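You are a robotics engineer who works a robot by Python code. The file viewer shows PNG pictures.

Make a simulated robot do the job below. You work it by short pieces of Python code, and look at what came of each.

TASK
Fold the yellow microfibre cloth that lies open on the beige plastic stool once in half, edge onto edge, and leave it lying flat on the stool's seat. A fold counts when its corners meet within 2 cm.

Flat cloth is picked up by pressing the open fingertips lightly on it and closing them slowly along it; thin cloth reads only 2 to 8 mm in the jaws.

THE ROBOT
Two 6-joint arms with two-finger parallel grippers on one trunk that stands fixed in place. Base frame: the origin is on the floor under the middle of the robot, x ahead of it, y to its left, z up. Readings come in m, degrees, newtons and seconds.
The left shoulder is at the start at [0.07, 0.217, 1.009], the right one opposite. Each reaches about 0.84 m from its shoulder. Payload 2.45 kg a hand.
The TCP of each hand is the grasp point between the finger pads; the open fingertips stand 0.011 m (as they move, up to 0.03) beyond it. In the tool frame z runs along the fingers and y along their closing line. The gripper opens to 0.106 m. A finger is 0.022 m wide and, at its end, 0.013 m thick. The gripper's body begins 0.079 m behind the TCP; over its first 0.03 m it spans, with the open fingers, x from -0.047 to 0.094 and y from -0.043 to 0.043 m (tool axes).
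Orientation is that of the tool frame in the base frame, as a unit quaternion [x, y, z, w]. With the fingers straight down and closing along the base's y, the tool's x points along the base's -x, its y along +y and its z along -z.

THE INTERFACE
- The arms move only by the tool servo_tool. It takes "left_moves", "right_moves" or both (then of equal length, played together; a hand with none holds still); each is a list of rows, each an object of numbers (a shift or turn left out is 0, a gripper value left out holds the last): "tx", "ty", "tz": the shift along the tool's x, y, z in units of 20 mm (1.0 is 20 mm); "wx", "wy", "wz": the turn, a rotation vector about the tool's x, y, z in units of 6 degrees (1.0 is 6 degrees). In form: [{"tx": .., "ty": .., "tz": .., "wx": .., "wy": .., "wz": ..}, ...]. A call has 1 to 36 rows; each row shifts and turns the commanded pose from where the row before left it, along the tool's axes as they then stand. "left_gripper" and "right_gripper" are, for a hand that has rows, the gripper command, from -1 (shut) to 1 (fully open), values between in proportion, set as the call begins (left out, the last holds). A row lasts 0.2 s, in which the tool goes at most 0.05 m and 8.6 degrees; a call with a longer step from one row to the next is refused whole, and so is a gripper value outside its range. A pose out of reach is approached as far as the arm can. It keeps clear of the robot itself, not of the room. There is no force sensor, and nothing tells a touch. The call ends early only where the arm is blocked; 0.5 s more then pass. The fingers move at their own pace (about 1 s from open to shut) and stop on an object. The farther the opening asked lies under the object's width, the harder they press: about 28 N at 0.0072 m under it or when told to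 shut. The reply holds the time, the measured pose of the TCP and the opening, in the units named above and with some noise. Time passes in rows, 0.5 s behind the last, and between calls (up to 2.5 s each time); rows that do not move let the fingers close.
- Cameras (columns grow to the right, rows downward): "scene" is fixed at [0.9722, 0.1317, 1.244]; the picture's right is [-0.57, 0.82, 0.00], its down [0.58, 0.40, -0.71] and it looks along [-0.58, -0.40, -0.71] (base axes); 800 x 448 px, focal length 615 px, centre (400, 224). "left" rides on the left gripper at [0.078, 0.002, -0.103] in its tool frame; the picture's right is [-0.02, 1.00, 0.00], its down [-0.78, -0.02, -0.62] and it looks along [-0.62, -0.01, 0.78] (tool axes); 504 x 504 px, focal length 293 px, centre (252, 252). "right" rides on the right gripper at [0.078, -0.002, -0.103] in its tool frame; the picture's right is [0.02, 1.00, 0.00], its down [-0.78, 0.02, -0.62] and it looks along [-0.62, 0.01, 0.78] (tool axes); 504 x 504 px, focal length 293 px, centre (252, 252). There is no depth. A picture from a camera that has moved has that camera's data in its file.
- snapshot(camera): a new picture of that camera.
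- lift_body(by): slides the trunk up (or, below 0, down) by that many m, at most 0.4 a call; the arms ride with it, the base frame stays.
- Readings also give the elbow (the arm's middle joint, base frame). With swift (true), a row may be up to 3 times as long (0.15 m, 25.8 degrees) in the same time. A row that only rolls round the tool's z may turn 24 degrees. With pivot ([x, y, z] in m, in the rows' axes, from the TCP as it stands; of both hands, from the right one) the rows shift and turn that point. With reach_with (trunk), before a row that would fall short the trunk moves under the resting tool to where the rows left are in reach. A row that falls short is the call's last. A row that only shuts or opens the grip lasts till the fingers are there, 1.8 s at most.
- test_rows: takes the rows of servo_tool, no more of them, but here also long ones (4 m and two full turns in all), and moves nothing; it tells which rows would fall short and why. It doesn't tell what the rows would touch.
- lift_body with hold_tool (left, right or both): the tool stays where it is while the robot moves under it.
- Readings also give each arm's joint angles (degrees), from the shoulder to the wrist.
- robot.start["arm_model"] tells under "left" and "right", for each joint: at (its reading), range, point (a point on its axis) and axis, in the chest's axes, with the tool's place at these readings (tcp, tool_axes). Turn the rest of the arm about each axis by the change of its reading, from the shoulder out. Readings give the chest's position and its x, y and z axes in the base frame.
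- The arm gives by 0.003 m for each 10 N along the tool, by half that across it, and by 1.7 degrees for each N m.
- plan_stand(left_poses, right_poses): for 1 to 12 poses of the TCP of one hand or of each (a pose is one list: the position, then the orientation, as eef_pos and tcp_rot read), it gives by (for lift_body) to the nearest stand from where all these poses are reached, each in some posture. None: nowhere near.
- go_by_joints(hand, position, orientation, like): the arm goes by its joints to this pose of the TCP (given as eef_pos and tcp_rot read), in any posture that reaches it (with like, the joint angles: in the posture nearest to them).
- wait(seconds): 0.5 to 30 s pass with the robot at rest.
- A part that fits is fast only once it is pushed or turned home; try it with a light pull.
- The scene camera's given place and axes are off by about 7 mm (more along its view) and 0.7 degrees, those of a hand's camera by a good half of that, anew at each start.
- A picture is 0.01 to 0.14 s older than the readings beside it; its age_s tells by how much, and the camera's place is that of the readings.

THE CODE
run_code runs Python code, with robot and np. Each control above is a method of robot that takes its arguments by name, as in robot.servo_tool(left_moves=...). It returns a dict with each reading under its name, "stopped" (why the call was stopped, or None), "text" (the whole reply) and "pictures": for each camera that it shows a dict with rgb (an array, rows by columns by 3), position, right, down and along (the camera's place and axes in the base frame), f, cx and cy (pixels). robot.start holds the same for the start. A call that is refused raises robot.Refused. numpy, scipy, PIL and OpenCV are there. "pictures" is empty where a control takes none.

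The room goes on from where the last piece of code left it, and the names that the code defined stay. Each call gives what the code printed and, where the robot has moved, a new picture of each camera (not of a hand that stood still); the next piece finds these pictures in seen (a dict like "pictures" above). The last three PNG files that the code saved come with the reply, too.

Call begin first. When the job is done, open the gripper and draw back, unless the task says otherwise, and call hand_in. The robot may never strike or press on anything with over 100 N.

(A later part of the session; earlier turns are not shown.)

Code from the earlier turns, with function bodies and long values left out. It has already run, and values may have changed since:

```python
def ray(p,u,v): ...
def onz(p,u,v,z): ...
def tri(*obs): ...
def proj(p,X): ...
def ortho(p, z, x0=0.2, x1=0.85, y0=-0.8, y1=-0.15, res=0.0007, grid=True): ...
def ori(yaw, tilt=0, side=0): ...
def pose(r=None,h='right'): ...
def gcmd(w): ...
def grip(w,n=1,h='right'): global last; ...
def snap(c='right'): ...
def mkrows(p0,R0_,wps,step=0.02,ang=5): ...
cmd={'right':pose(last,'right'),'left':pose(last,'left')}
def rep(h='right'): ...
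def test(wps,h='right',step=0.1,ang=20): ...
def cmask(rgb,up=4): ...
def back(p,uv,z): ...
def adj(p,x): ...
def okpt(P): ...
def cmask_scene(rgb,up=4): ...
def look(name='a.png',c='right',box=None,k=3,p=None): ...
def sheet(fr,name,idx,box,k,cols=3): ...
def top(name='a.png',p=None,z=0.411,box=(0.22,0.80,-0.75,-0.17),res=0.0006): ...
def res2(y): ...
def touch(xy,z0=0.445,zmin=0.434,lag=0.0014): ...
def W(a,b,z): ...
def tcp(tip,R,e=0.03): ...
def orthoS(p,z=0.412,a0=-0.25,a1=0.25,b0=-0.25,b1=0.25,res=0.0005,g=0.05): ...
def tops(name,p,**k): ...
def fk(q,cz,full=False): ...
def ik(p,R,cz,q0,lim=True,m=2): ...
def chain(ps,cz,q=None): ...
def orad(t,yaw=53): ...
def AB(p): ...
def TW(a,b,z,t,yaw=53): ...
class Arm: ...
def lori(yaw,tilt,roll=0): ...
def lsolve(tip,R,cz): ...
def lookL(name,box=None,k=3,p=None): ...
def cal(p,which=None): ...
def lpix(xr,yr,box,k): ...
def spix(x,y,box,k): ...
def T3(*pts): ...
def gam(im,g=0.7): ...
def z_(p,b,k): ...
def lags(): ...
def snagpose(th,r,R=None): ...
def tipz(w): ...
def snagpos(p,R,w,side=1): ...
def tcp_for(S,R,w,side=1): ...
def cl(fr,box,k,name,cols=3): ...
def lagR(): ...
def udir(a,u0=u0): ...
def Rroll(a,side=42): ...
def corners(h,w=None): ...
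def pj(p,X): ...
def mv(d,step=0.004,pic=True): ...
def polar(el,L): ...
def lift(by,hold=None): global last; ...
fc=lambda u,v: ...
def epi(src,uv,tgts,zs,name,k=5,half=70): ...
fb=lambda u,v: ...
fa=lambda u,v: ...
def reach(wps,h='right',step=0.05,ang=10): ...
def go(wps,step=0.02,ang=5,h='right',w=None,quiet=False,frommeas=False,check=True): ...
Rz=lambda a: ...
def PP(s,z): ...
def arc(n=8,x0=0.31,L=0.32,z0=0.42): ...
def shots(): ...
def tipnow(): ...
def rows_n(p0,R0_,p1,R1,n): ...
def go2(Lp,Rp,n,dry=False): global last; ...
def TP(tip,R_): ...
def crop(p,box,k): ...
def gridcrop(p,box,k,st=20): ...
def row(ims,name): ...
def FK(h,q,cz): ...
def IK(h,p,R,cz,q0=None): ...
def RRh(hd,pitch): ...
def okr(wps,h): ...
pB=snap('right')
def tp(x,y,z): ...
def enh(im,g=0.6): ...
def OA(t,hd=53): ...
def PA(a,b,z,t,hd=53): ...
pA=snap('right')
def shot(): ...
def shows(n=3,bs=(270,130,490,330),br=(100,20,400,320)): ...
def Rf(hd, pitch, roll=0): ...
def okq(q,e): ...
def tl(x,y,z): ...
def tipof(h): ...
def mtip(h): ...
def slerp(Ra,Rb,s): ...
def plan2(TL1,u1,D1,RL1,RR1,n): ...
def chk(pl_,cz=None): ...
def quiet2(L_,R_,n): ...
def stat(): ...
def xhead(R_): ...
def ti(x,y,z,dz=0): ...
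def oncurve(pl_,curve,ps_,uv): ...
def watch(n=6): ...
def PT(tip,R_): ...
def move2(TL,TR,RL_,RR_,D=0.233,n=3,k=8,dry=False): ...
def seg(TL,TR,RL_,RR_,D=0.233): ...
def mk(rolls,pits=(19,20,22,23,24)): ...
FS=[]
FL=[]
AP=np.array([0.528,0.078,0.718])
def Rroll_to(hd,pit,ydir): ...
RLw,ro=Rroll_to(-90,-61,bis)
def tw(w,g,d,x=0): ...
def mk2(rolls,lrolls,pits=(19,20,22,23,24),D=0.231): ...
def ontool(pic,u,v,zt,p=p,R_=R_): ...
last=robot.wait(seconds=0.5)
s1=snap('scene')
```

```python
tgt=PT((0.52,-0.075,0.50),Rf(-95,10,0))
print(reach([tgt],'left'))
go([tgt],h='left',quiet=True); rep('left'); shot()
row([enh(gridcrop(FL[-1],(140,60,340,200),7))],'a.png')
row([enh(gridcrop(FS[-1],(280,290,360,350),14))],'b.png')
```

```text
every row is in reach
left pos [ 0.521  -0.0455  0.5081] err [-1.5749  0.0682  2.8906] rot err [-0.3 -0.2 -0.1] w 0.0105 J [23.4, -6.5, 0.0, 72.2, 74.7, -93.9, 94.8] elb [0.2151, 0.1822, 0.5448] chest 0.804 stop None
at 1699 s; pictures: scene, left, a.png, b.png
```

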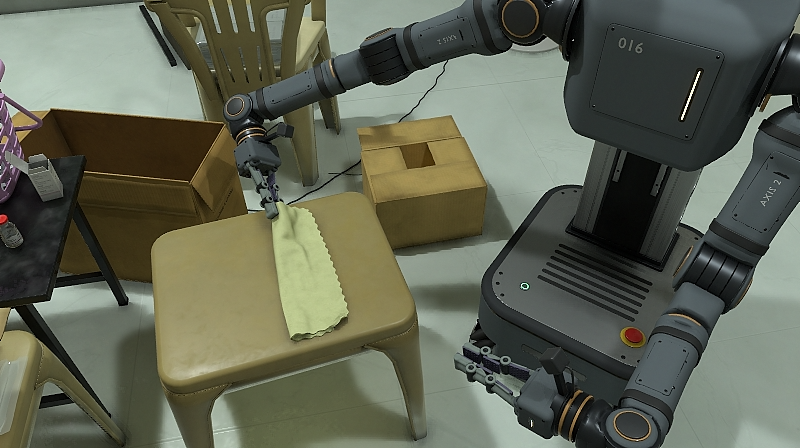

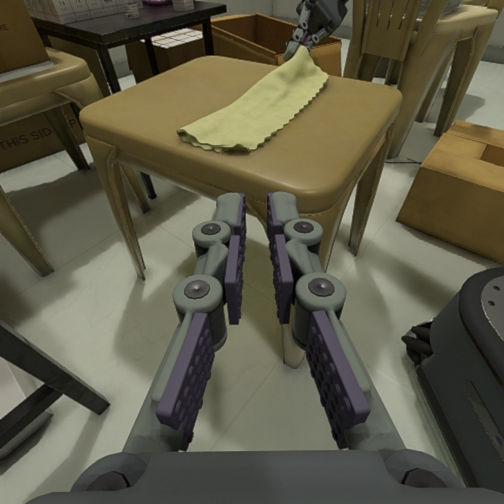

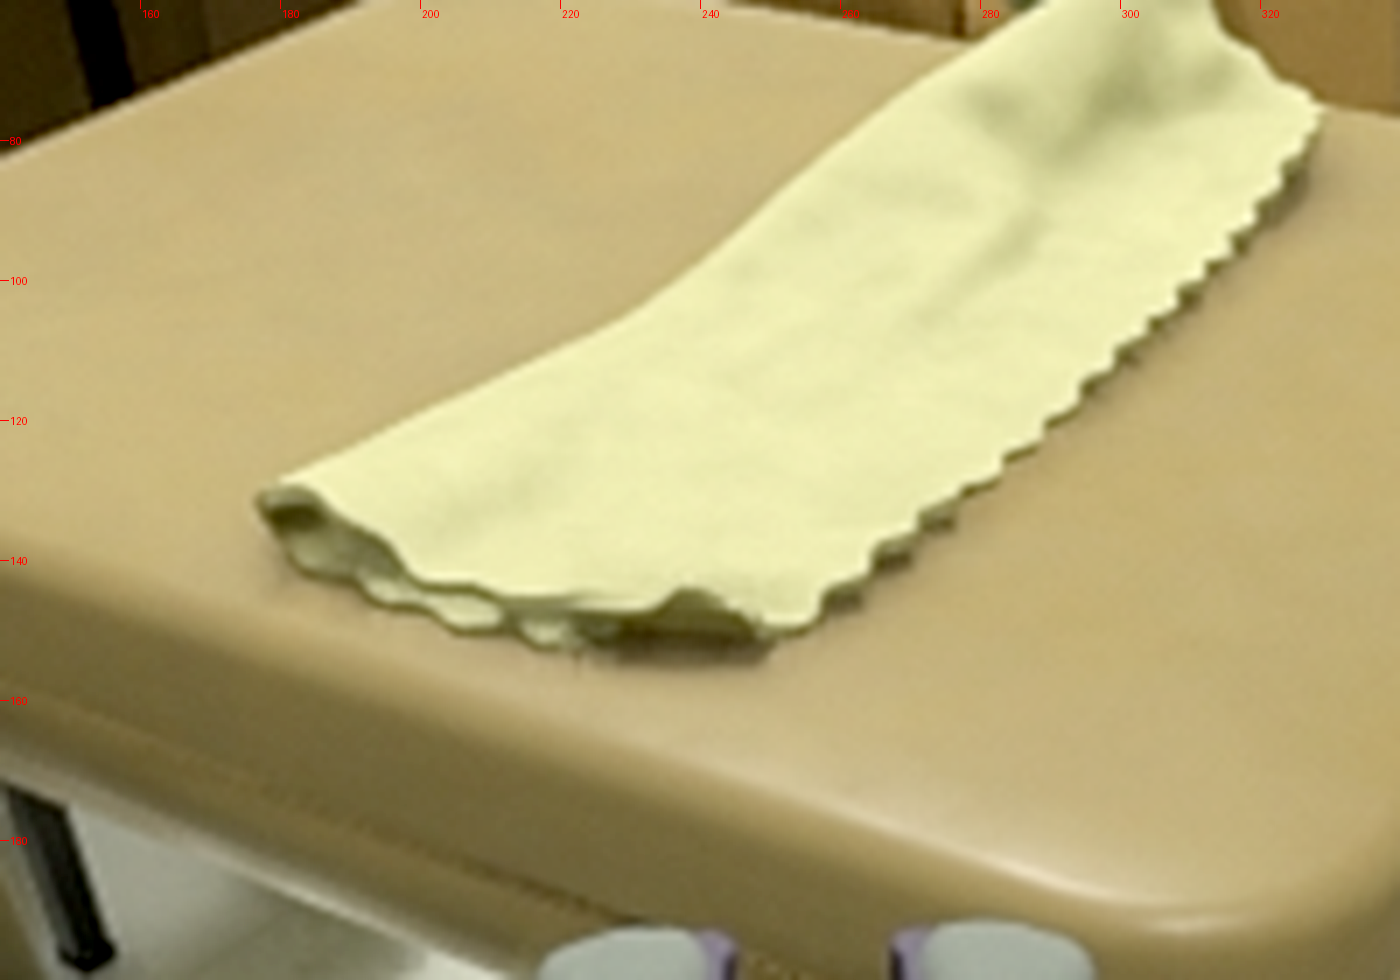

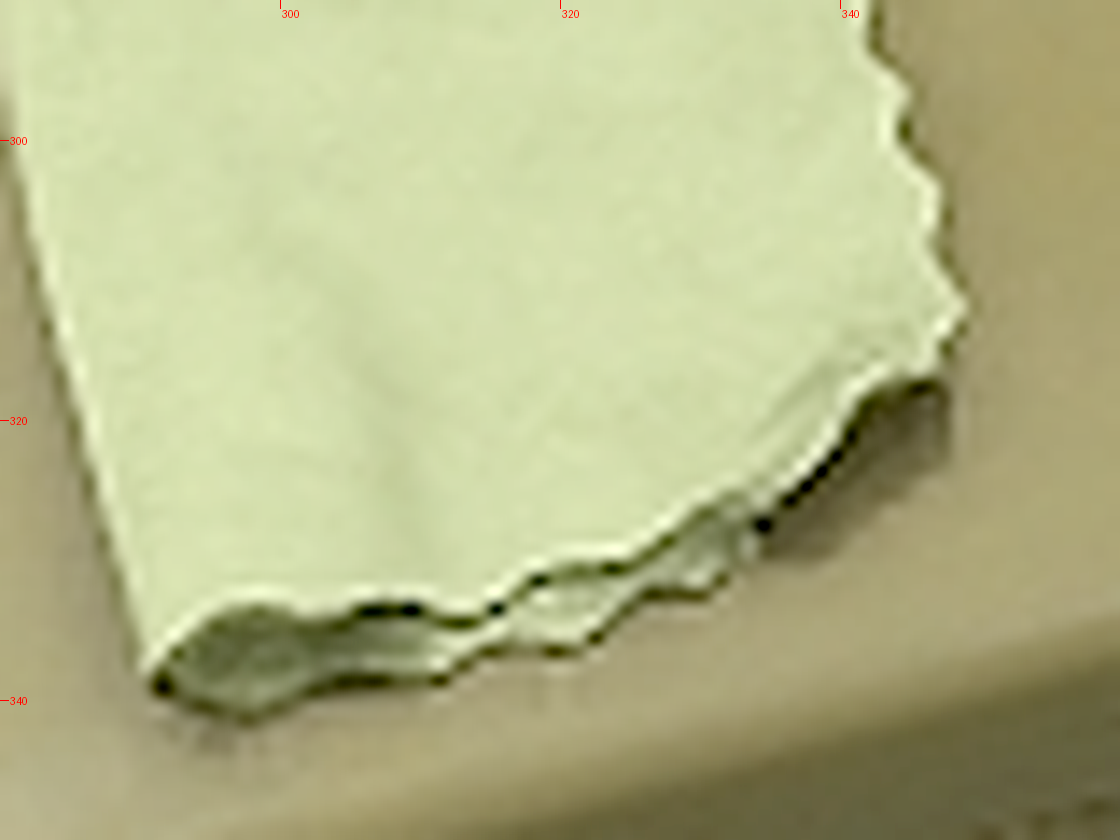

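```python
p1=FL[-1]; ps=cal(FS[-1],'scene')
tgt=PT((0.56,-0.085,0.43),Rf(-100,-12,0))
print(reach([tgt],'left'))
try:
    go([tgt],h='left',quiet=True); rep('left')
except Exception as e: print(e)
shot()
p2=FL[-1]
c=pj(p2,onz(ps,330,328,0.414))[0].astype(int); print(c)
row([enh(gridcrop(p2,(c[0]-70,c[1]-50,c[0]+70,c[1]+30),11))],'a.png')
for n,uv,z in [('fold',(291,338),0.417),('b1',(297,341),0.412),('b2',(311,338.5),0.412),('b3',(321,336.5),0.412),('b4',(331,332.5),0.412),('b5',(334,328),0.412),('K3',(346,317),0.422),('K3b',(349,312),0.417)]:
    print(n,(AB(onz(ps,*uv,z))*1000).round(0))
print(tri((p1,238,144),(ps,343,317)))
print(tri((p1,177,131),(ps,291,338)))
print(tri((p1,220,152.5),(ps,331,332.5)))
```

```text
left hand would fall short: row 2, 3 (row 2: the arm is stretched; short by 0.005 m and 1.0 degrees; the last pose is in reach with the trunk moved by -0.25 m; with reach_with the robot looks for a place from which the rows are in reach)
left hand would fall short: row 4, 5 (row 4: the arm is stretched; short by 0.019 m and 5.0 degrees; the last pose is in reach with the trunk moved by -0.25 m; with reach_with the robot looks for a place from which the rows are in reach)
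[218 147]
fold [  4. 142.]
b1 [ -4. 147.]
b2 [-27. 150.]
b3 [-43. 152.]
b4 [-61. 149.]
b5 [-67. 142.]
K3 [-91. 135.]
K3b [-99. 123.]
(array([ 0.5163, -0.2969,  0.4218]), [np.float64(2.2494101651091507e-06), np.float64(2.249410165329621e-06)])
(array([ 0.5949, -0.3416,  0.4217]), [np.float64(0.0005250050906720212), np.float64(0.0005250050906719428)])
(array([ 0.5415, -0.3033,  0.4068]), [np.float64(0.002311249073976713), np.float64(0.002311249073976748)])
at 1699 s; pictures: scene, a.png
```

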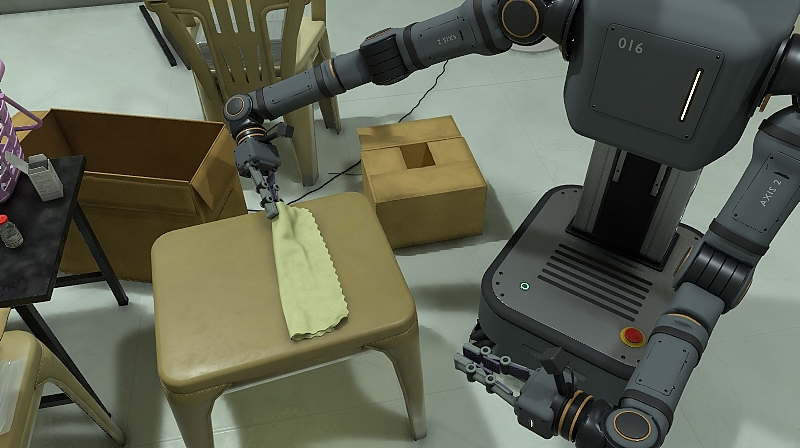

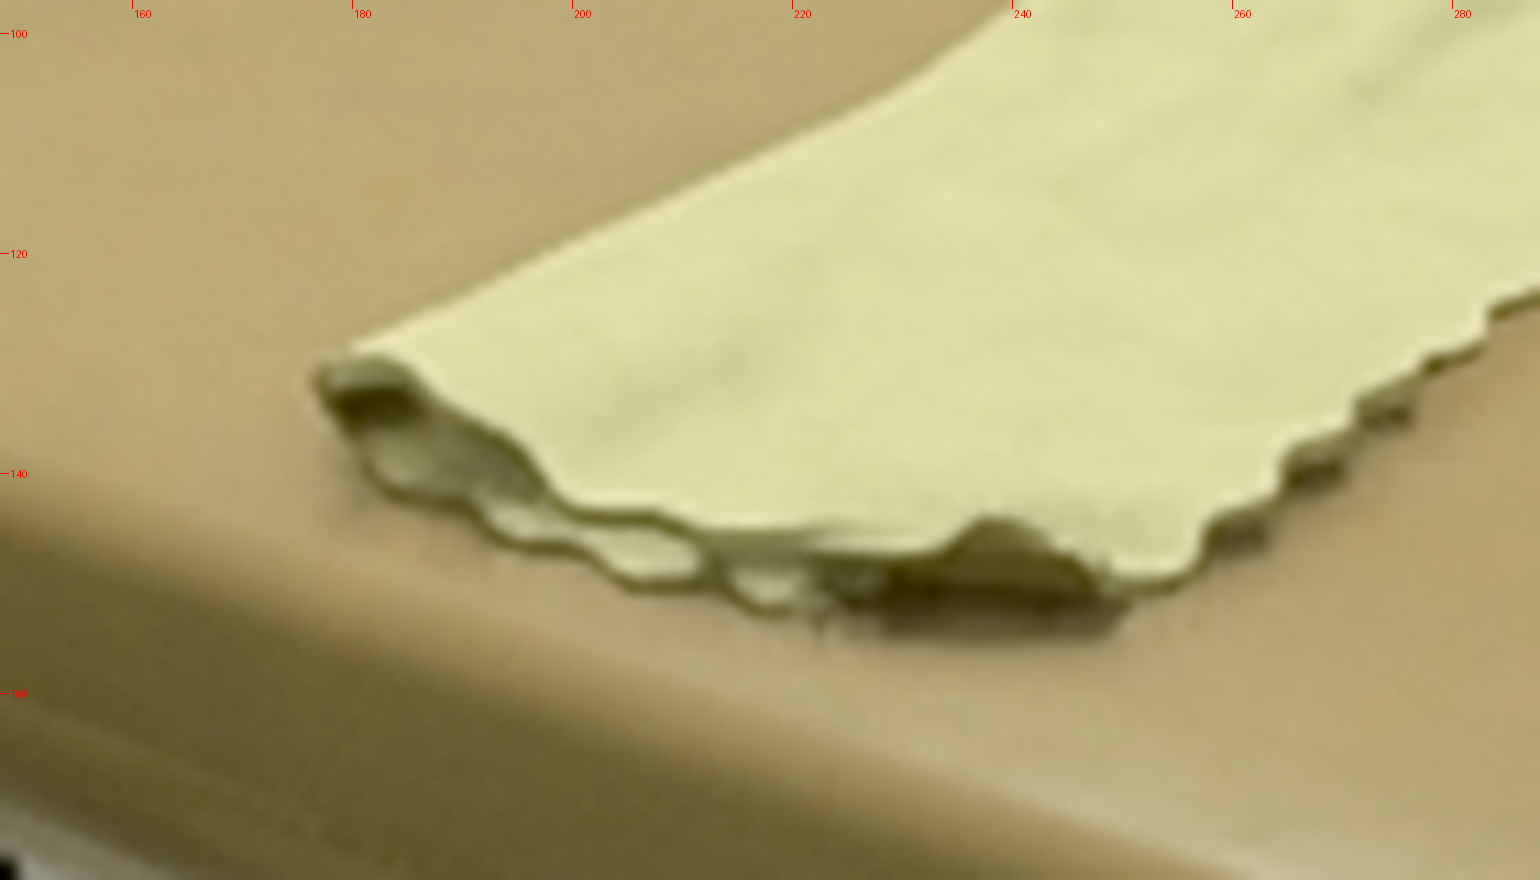

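```python
REF_TOWEL=[p for p in FL if abs(p['position'][2]-0.67)<0.03]
print(len(REF_TOWEL))
go([PT((0.52,0.05,0.53),Rf(-93,0,20)),PT((0.53,0.14,0.56),Rf(-90,-25,45))],h='left',quiet=True); rep('left')
lift(0.085); stat(); print(mtip('right'))
wp=[PT(W(-0.04,-0.05,0.577),Rf(64,30,-62)),PT(W(-0.07,0.05,0.667),Rf(76,28,-78))]
print(reach(wp,'right'))
```

```text
9
left pos [0.5317 0.1652 0.5496] err [ 1.7    -1.9892  2.2785] rot err [-0.  -0.1 -0.2] w 0.0105 J [28.3, 15.7, 0.0, 46.3, 126.7, -106.1, 36.5] elb [0.2323, 0.2952, 0.5623] chest 0.804 stop None
lifted 0.08279999999999998 None
left pos [0.531  0.1661 0.6345] err [ 1.     -1.0892  4.3785] rot err [-0.1 -0.1 -0.2] w 0.0105 J [28.0, 15.7, 0.0, 46.9, 126.9, -105.9, 36.9] elb [0.2331, 0.2966, 0.646] chest 0.8868 stop None
right pos [ 0.3948 -0.557   0.533 ] err [ 2.0413 -1.2759 -0.551 ] rot err [ 0.3 -0.1  0. ] w 0.0023 J [5.5, 60.0, 0.0, 32.9, 132.4, -96.7, 19.0] elb [0.1144, -0.4726, 0.7417] chest 0.8868 stop None
D 0.6949 cmdD 0.6941 w 0.0105 0.0023 None
[ 0.4109 -0.534   0.5224]
every row is in reach
at 1705 s; pictures: scene, right, left
```

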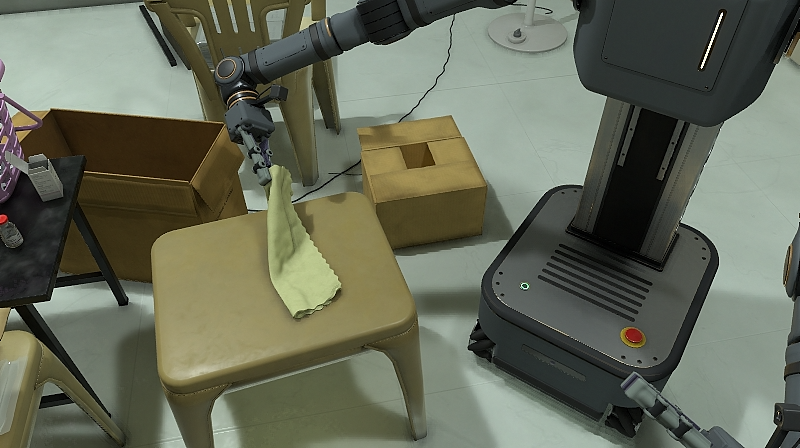

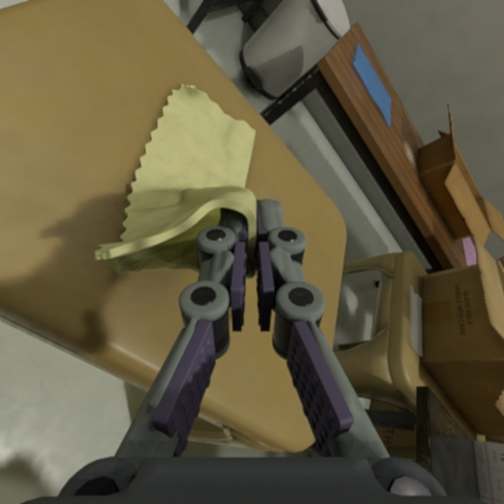

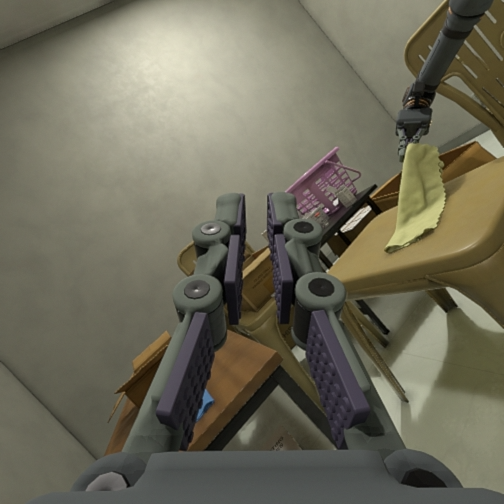

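```python
def sync(h):
    cmd[h]=pose(last,h)
def gos(wps,h='right',**k):
    for wp_ in wps:
        try: go([wp_],h=h,quiet=True,**k)
        except RuntimeError as e:
            if str(e).startswith('short') and last['stopped'] is None: print('resync',str(e)[:12])
            else: raise
gos(wp,step=0.012,ang=3)
gos([((0.48,-0.24,0.787),Rf(78,27,-80)),((0.49,-0.13,0.917),Rf(80,26,-83)),((0.4943,-0.021,0.988),Rf(80,26,-85))],step=0.012,ang=3)
rep('right'); last=robot.wait(seconds=2); shot()
row([gridcrop(FS[-1],(480,40,660,360),3),gridcrop(FL[-1],(0,0,504,504),2,50)],'a.png')
```

```text
right pos [ 0.4962 -0.0246  0.9901] err [ 1.9 -3.6  2.1] rot err [0.4 0.1 0. ] w 0.0023 J [63.7, 0.0, 0.0, 101.9, 73.7, -112.3, 79.6] elb [0.3496, -0.2192, 0.7824] chest 0.8873 stop None
at 1724 s; pictures: scene, right, a.png
```

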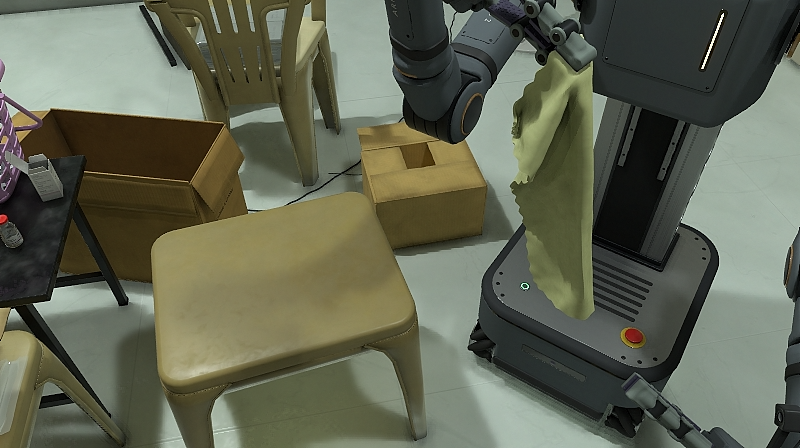

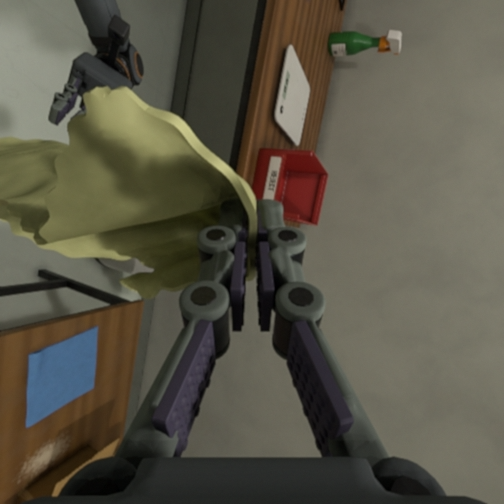

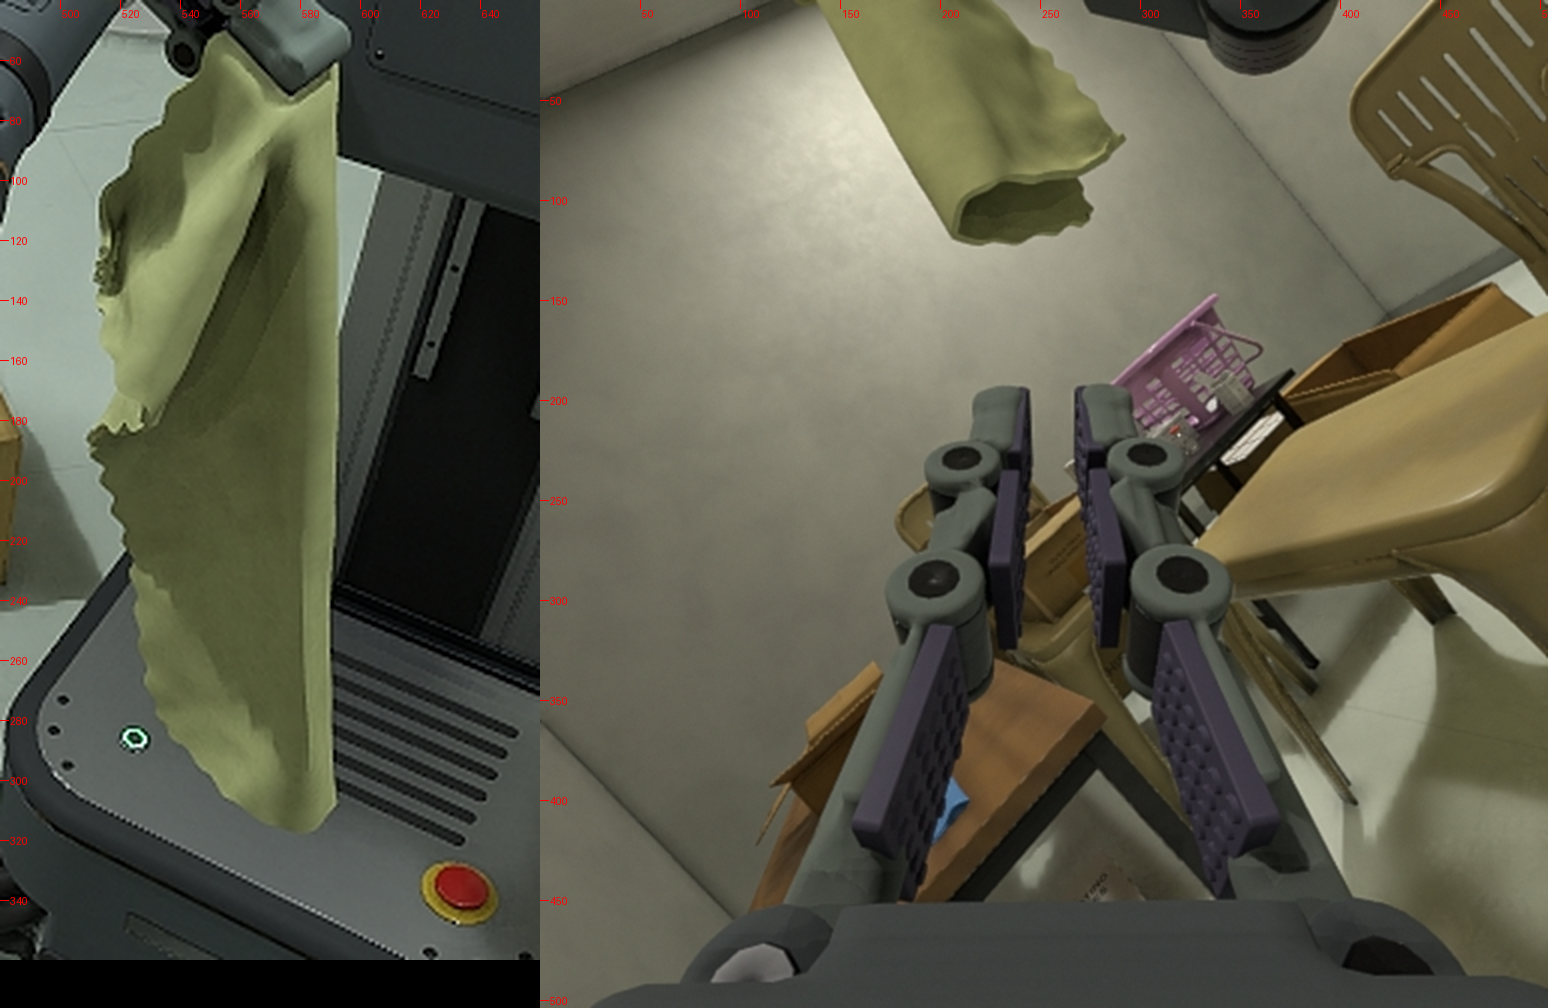

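```python
pl=FL[-1]; ps=cal(FS[-1],'scene')
row([enh(gridcrop(pl,(190,40,310,140),9)),enh(gridcrop(FS[-1],(515,250,605,330),9))],'a.png')
for n,a,b in [('B',(215,121),(581,317)),('A',(210,100),(592,307)),('K4',(275,108),(534,282))]:
    print(n,tri((pl,*a),(ps,*b)))
print(AP, RLw.as_matrix().round(2), Rf(-80,-69,-44).as_matrix().round(2))
print(tipz(0.05),tipz(0.03))
```

```text
B (array([0.5372, 0.0654, 0.7154]), [np.float64(0.0006705711510112416), np.float64(0.0006705711510112394)])
A (array([0.528 , 0.0713, 0.7259]), [np.float64(1.6803897090512005e-05), np.float64(1.6803897090555014e-05)])
K4 (array([0.5076, 0.0003, 0.7037]), [np.float64(0.003057157292191504), np.float64(0.0030571572921915652)])
[0.528 0.078 0.718] [[-0.87 -0.5   0.  ]
 [ 0.44 -0.76 -0.48]
 [ 0.24 -0.42  0.87]] [[ 0.57 -0.82  0.06]
 [ 0.78  0.51 -0.35]
 [ 0.26  0.25  0.93]]
0.02953333333333333 0.03
at 1724 s; pictures: a.png
```

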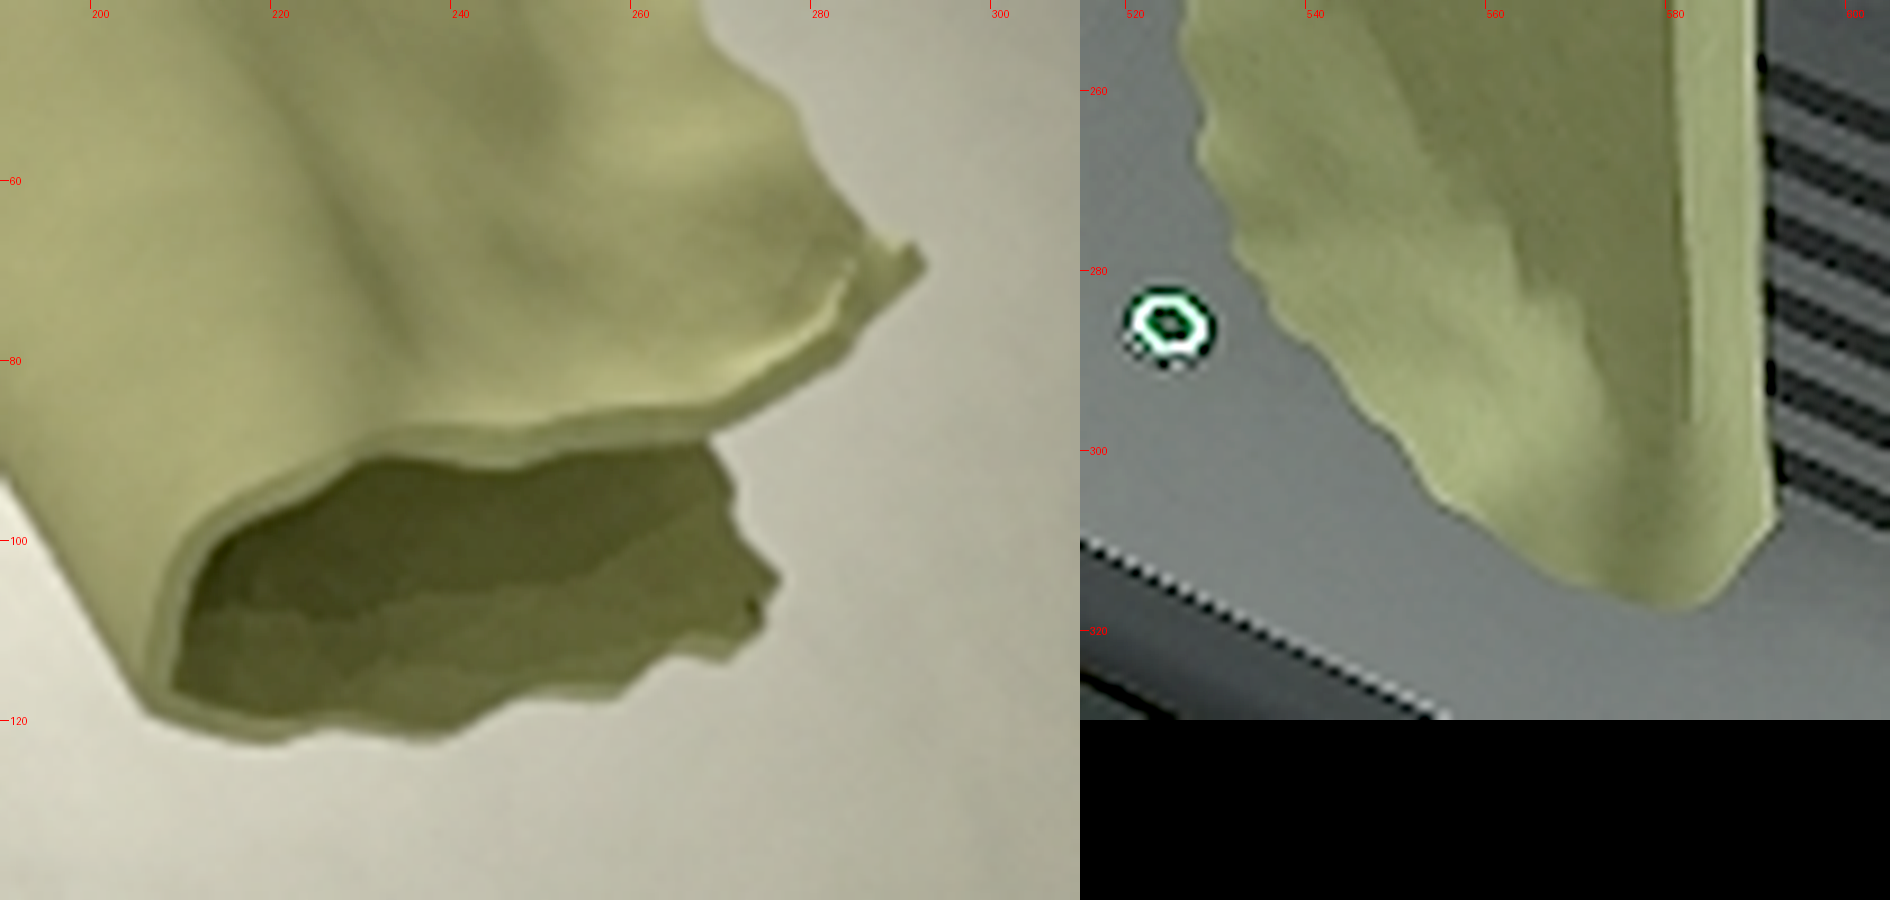

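```python
sync('left')
MID=np.array([0.531,0.069,0.720])
RA=Rf(-88,-62,45)
grip(0.06,1,'left')
gos([PT((0.535,0.12,0.63),Rf(-88,-45,45)),PT(MID-RA.apply([0,0,0.035]),RA)],h='left'); rep('left')
last=robot.wait(seconds=1); shot(); pA=FL[-1]
RB=Rf(-80,-69,-30)
gos([PT(MID-RB.apply([0,0,0.04]),RB)],h='left',ang=7); rep('left')
last=robot.wait(seconds=1); shot(); pB=FL[-1]
row([enh(gridcrop(pA,(180,60,400,240),5)),enh(gridcrop(pB,(170,60,350,240),5))],'a.png')
```

```text
Traceback (most recent call last):
  File "code262", line 5, in <module>
    gos([PT((0.535,0.12,0.63),Rf(-88,-45,45)),PT(MID-RA.apply([0,0,0.035]),RA)],h='left'); rep('left')
    ~~~^^^^^^^^^^^^^^^^^^^^^^^^^^^^^^^^^^^^^^^^^^^^^^^^^^^^^^^^^^^^^^^^^^^^^^^^^^^^^^^^^^
  File "code260", line 5, in gos
    try: go([wp_],h=h,quiet=True,**k)
         ~~^^^^^^^^^^^^^^^^^^^^^^^^^^
  File "code99", line 11, in go
    if 'every row is in reach' not in t: raise RuntimeError(t)
                                         ^^^^^^^^^^^^^^^^^^^^^
RuntimeError: left hand would fall short: row 4 (row 4: joint 5 at its end (1 is at the shoulder); short by 0.009 m and 5.0 degrees; the last pose is in reach with the trunk moved by -0.1 m; with reach_with the robot looks for a place from which the rows are in reach)
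at 1728 s; pictures: scene, left
```

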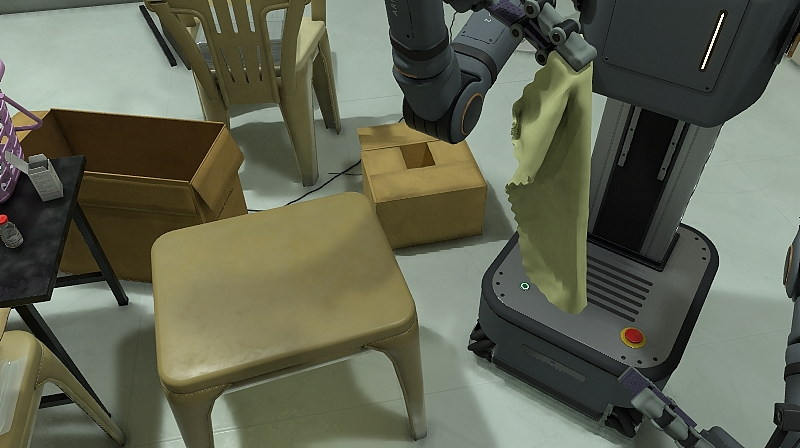

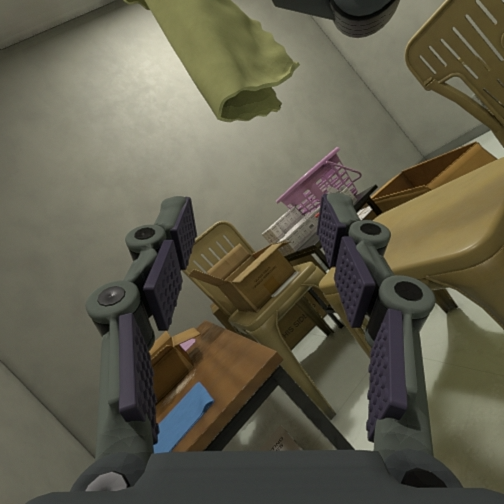

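```python
last=robot.wait(seconds=6)
for nm,P_ in [('w1',PT((0.535,0.09,0.64),Rf(-88,-38,45))),('RA',PT(MID-RA.apply([0,0,0.035]),RA)),('RA55',PT(MID-Rf(-88,-55,45).apply([0,0,0.035]),Rf(-88,-55,45))),('RB',PT(MID-Rf(-80,-69,-30).apply([0,0,0.04]),Rf(-80,-69,-30))),('RB2',PT(MID-Rf(-80,-60,-30).apply([0,0,0.04]),Rf(-80,-60,-30)))]:
    q,e,_=IK('left',*P_,last['chest position'][2],None); print(nm,okq(q,e),q.round(0))
print([ (j['range']) for j in robot.start['arm_model']['left']['joints']] if 'joints' in robot.start['arm_model']['left'] else robot.start['arm_model']['left'])
```

```text
w1 True [  32.    7.    0.   32.  130. -108.   27.]
RA False [  35.   -2.    0.   24.  147. -115.   26.]
RA55 True [  29.    1.    0.   38.  144. -108.   31.]
RB False [  40.   -4.    0.   11.  152. -121.   91.]
RB2 False [  56.   -1.    0.  -18.  140. -129.   80.]
{'at': [1.18, 0.0, 0.0, 106.8, 0.0, -107.95, 0.0], 'range': [[-66.0, 170.0], [-23.0, 147.0], [0.0, 0.0], [2.0, 144.0], [-164.0, 164.0], [-115.0, 55.0], [-172.0, 172.0]], 'point': [[0.0683, 0.1486, 0.0004], [0.0683, 0.2176, 0.0004], [0.0703, 0.2175, -0.0889], [0.1045, 0.2173, -0.2965], [0.2118, 0.2173, -0.2926], [0.4202, 0.2174, -0.2246], [0.4203, 0.2174, -0.2796]], 'axis': [[0.0, -1.0, 0.0009], [0.9998, 0.0, 0.0222], [0.0, 0.0, 0.0], [0.0, -1.0, 0.0009], [-0.9507, -0.0003, -0.3102], [0.0, -1.0, 0.0009], [-0.0022, 0.0009, 1.0]], 'slides': [False, False, False, False, False, False, False], 'tcp': [0.4207, 0.2172, -0.4416], 'tool_axes': [[-1.0, 0.0, -0.0022], [0.0, 1.0, -0.0009], [0.0022, -0.0009, -1.0]]}
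at 1734 s; pictures: scene
```

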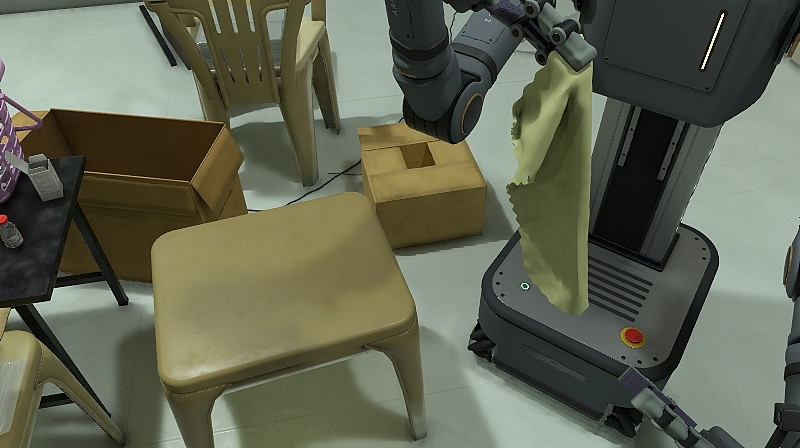

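```python
for cz in (0.887,0.865,0.845,0.825):
    print(cz)
    q,e,_=IK('right',*pose(last,'right'),cz,np.array(last['right_joint angles'])); print(' right',okq(q,e),q.round(0))
    for nm,P_ in [('RA',PT(MID-RA.apply([0,0,0.035]),RA)),('RB',PT(MID-Rf(-80,-69,-30).apply([0,0,0.04]),Rf(-80,-69,-30))),('RBin',PT(MID+Rf(-80,-69,-30).apply([0,0,0.025]),Rf(-80,-69,-30)))]:
        q,e,_=IK('left',*P_,cz,None); print(' ',nm,okq(q,e),q.round(0))
```

```text
0.887
 right True [  63.    0.    0.  101.   74. -112.   79.]
  RA False [  35.   -2.    0.   25.  147. -115.   27.]
  RB False [  40.   -4.    0.   11.  152. -121.   91.]
  RBin False [  64.   -7.    0.  -28.  148. -132.   80.]
0.865
 right True [  67.    0.    0.   99.   74. -112.   80.]
  RA True [  29.   -2.    0.   39.  149. -108.   31.]
  RB False [  54.   -4.    0.  -14.  149. -130.   84.]
  RBin True [ 22.  -8.   0.  57. 152. -95. 103.]
0.845
 right True [  71.    0.    0.   96.   75. -113.   81.]
  RA True [  26.   -2.    0.   48.  150. -103.   34.]
  RB False [  61.   -5.    0.  -24.  148. -133.   82.]
  RBin True [ 21.  -8.   0.  62. 152. -92. 104.]
0.825
 right True [  75.    0.    0.   93.   75. -113.   82.]
  RA True [ 24.  -2.   0.  54. 150. -99.  37.]
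  RB False [  66.   -5.    0.  -31.  148. -134.   81.]
  RBin True [ 20.  -9.   0.  67. 151. -88. 106.]
at 1734 s; pictures: none, as the robot has not moved
```

```python
lift(-0.04,'right'); sync('left'); sync('right')
wpsL=[PT((0.535,0.085,0.64),Rf(-88,-40,45)),PT(MID-RA.apply([0,0,0.035]),RA)]
print(reach(wpsL,'left'))
gos(wpsL,h='left'); rep('left')
last=robot.wait(seconds=4); shot(); pA=FL[-1]; sA=cal(FS[-1],'scene')
row([enh(gridcrop(pA,(170,60,410,260),5)),enh(gridcrop(FS[-1],(515,250,625,350),6))],'a.png')
```

```text
lifted -0.040100000000000025 None
left pos [0.53   0.1651 0.5947] err [-0.8 -0.5  0.6] rot err [-0.1  0.1  0.1] w 0.0602 J [27.7, 15.7, 0.0, 47.6, 127.0, -105.6, 37.1] elb [0.2305, 0.2973, 0.6075] chest 0.8472 stop None
right pos [ 0.4964 -0.0245  0.9904] err [ 2.1 -3.5  2.4] rot err [0.5 0.1 0. ] w 0.0023 J [70.9, 0.0, 0.0, 96.8, 74.6, -112.8, 81.7] elb [0.3638, -0.218, 0.7791] chest 0.8472 stop None
every row is in reach
left pos [0.5308 0.1005 0.6622] err [ 0.865   1.0029 -0.4084] rot err [-0.  -0.2  0.3] w 0.0602 J [25.4, -1.6, 0.0, 48.5, 149.7, -103.0, 34.1] elb [0.2257, 0.2081, 0.5915] chest 0.8472 stop None
at 1742 s; pictures: scene, left, a.png
```

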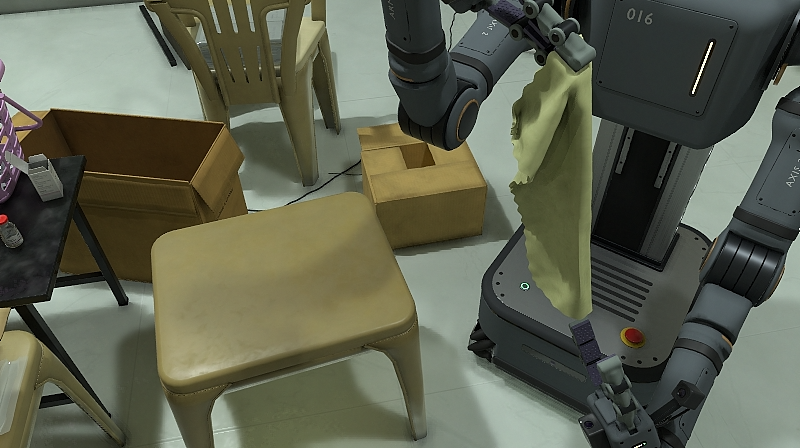

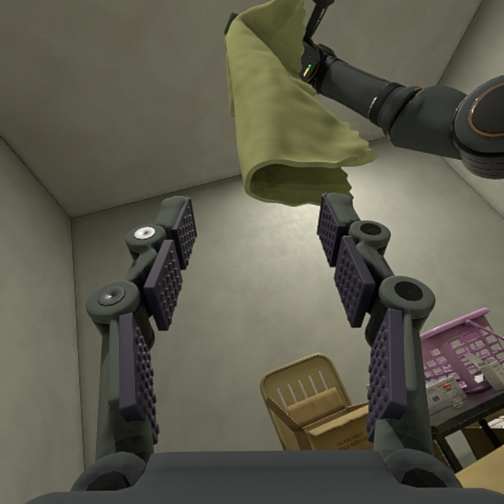

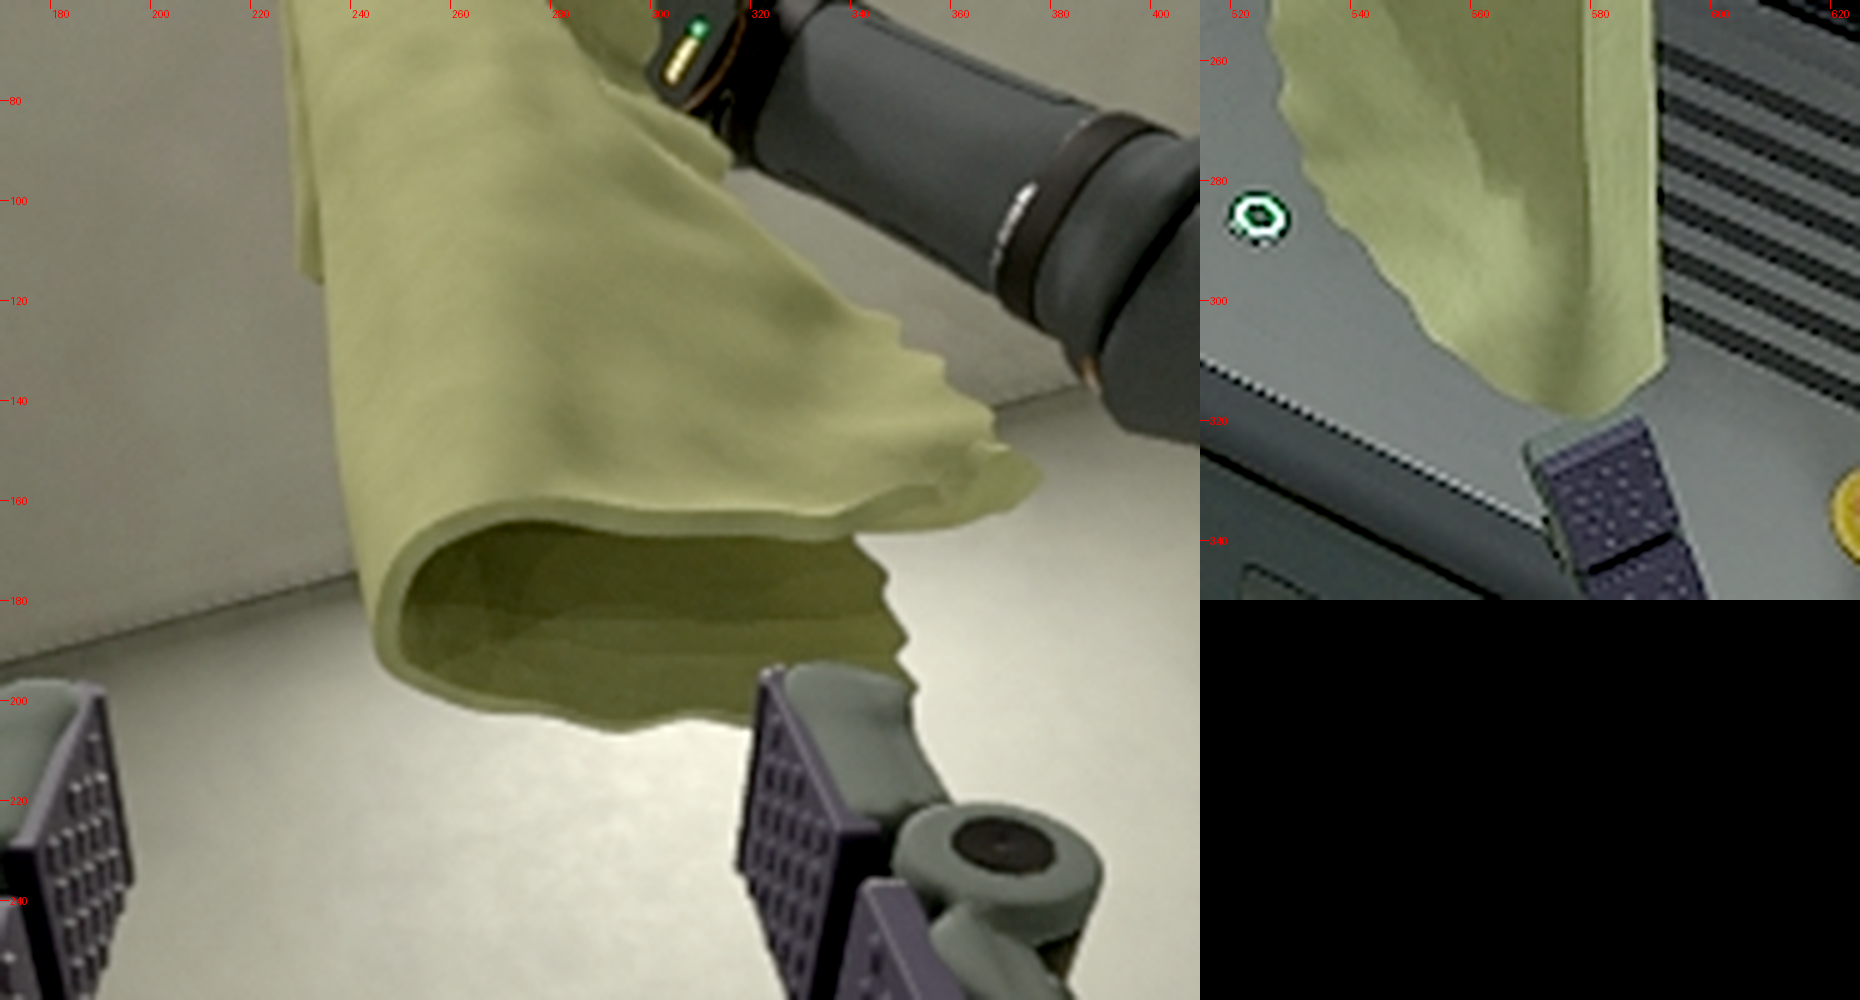

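```python
RB=Rf(-82,-66,-35)
tgt=PT(MID-RB.apply([0,0,0.035]),RB)
print(reach([tgt],'left',0.02,7))
gos([tgt],h='left',ang=7); rep('left')
last=robot.wait(seconds=4)
def lowpt(p,box):
    a=p['rgb'][box[1]:box[3],box[0]:box[2]].astype(int)
    m=(a[...,1]-a[...,2]>28)&(a[...,1]>=a[...,0]-4)
    ys,xs=np.nonzero(m); return round(xs.mean()+box[0],1),round(ys.mean()+box[1],1)
for k in range(8):
    robot.wait(seconds=0.5+0.07*k); print(lowpt(snap('scene'),(500,230,620,300)))
shot(); pB=FL[-1]; sB=cal(FS[-1],'scene')
row([enh(gridcrop(pB,(150,60,360,300),4)),enh(gridcrop(FS[-1],(515,250,625,350),6))],'a.png')
```

```text
every row is in reach
left pos [0.5269 0.0957 0.6599] err [-0.4206  0.5194 -0.7195] rot err [ 0.1 -0.2 -0.1] w 0.0602 J [23.6, -3.6, 0.0, 49.1, 152.4, -101.9, 108.2] elb [0.2162, 0.1993, 0.5869] chest 0.8472 stop None
(np.float64(558.5), np.float64(262.3))
(np.float64(559.4), np.float64(262.4))
(np.float64(559.1), np.float64(262.4))
(np.float64(557.8), np.float64(262.2))
(np.float64(556.6), np.float64(262.0))
(np.float64(555.6), np.float64(261.9))
(np.float64(556.4), np.float64(262.0))
(np.float64(558.7), np.float64(262.3))
at 1755 s; pictures: scene, left, a.png
```

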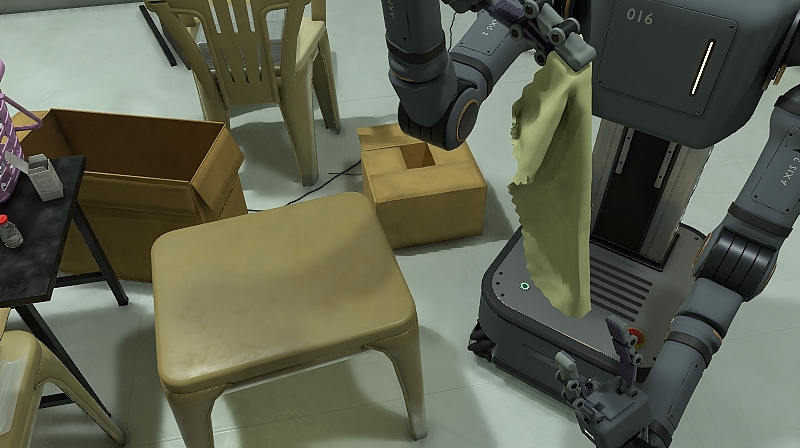

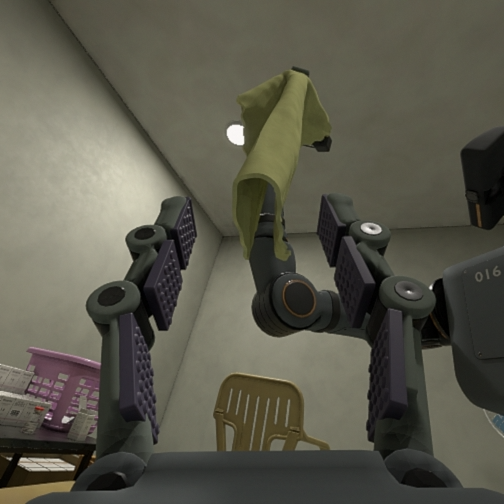

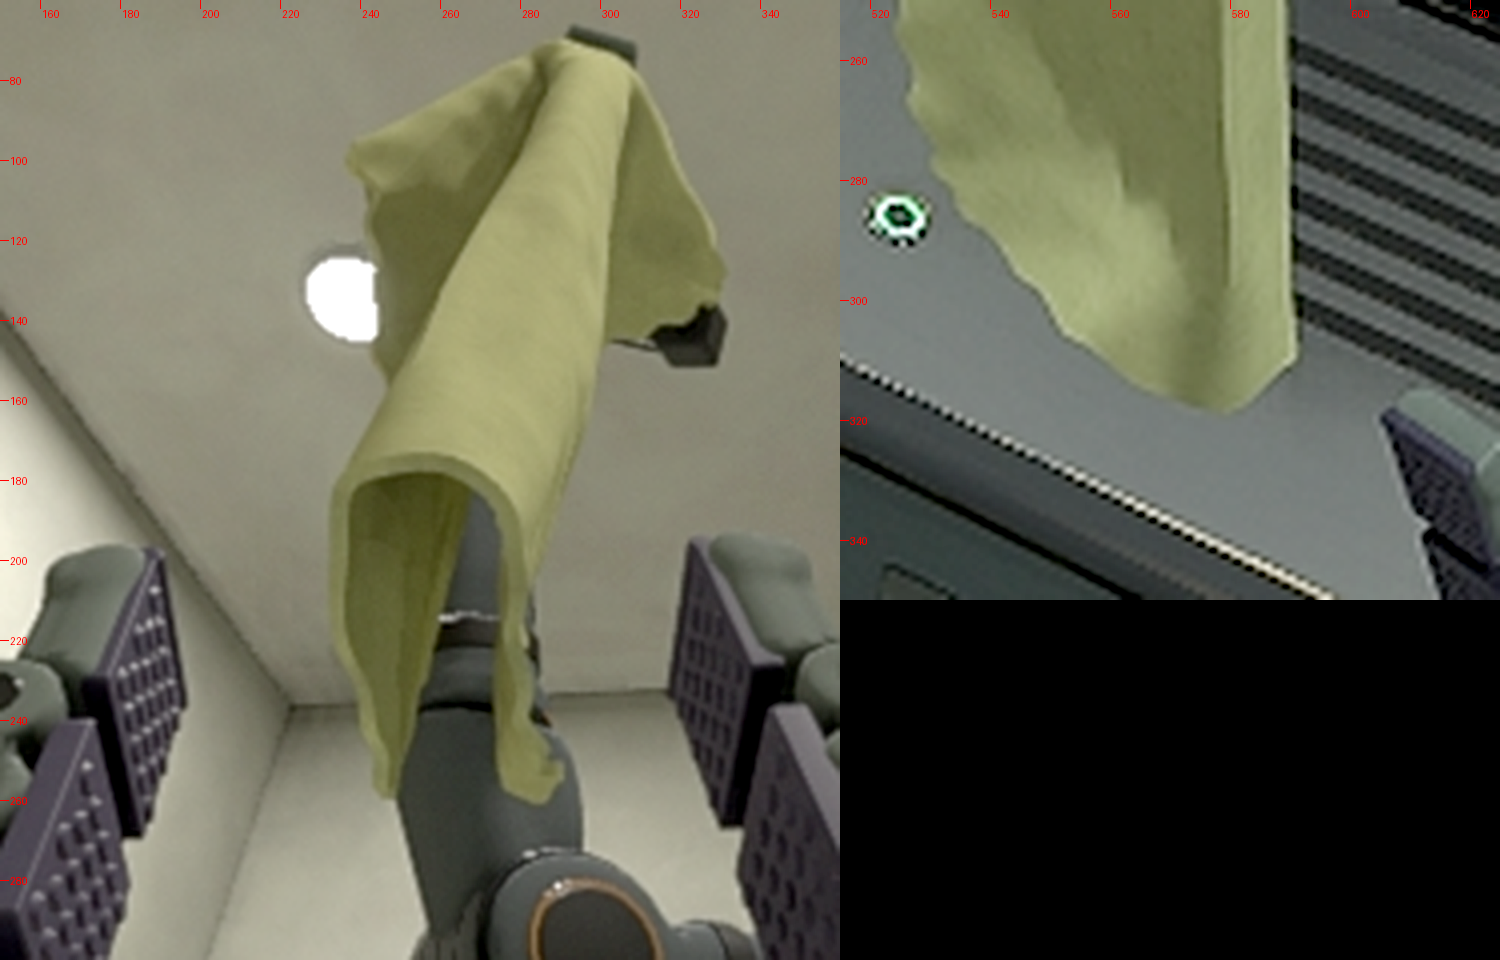

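```python
p,R_=pose(last,'left'); p=np.array(p)
def intool(X_): return (R_.inv().apply(X_-p)*1000).round(1)
for n,obs in [('K4 s',[(pB,246,259),(sB,531,278)]),('K4 s2',[(pB,246,259),(sB,535,286)]),('K4 A',[(pB,246,258),(pA,353,198)]),
              ('K3 tip',[(pB,285,260),(pA,378,155)]),('K3 lip',[(pB,290,252),(pA,367,150)]),
              ('B',[(pB,236,180),(sB,580,318)]),('B A',[(pB,236,180),(pA,247,194)]),('apex',[(pB,256,175),(sB,591,310)]),('A',[(pB,275,184),(pA,266,165)])]:
    X_,r=tri(*obs); print(n,X_.round(4),intool(X_),round(r[0]*1000,1))
```

```text
K4 s [ 0.5054 -0.0035  0.7048] [-76.5 -11.2  79.8] 3.1
K4 s2 [0.5083 0.0045 0.6995] [-70.3 -11.7  71.9] 4.0
K4 A [ 0.5011 -0.0108  0.7113] [-82.3  -9.   88.4] 0.8
K3 tip [ 0.4699 -0.0004  0.7189] [-85.6  24.6  89.7] 0.2
K3 lip [0.4729 0.0133 0.7191] [-73.   27.6  84.5] 0.5
B [0.5405 0.0653 0.7166] [  0.3 -11.6  64.8] 0.3
B A [0.5401 0.0649 0.7179] [  0.2 -11.2  66.1] 0.5
apex [0.53   0.0713 0.7227] [ 2.4  1.4 67.4] 0.5
A [0.5175 0.0713 0.7202] [-4.2 11.9 64.5] 1.6
at 1755 s; pictures: none, as the robot has not moved
```

```python
sync('left')
pB0,RB0=cmd['left']
def tb(x,y,z): return (pB0+RB0.apply([x,y,z]),RB0)
tgt=tb(-0.002,0.001,0.060)
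print(reach([tgt],'left'))
gos([tgt],h='left',step=0.008); rep('left')
grip(0.034,1,'left'); last=robot.wait(seconds=2); shot()
row([enh(gridcrop(FL[-1],(170,120,350,380),4)),enh(gridcrop(FS[-1],(515,250,635,370),8))],'a.png')
```

```text
every row is in reach
left pos [0.5289 0.0708 0.7154] err [0.8871 0.2808 1.0536] rot err [0.2 0.1 0.2] w 0.0602 J [20.0, -7.2, 0.0, 64.2, 149.6, -91.1, 112.2] elb [0.1962, 0.1782, 0.5813] chest 0.8471 stop None
at 1760 s; pictures: scene, left, a.png
```

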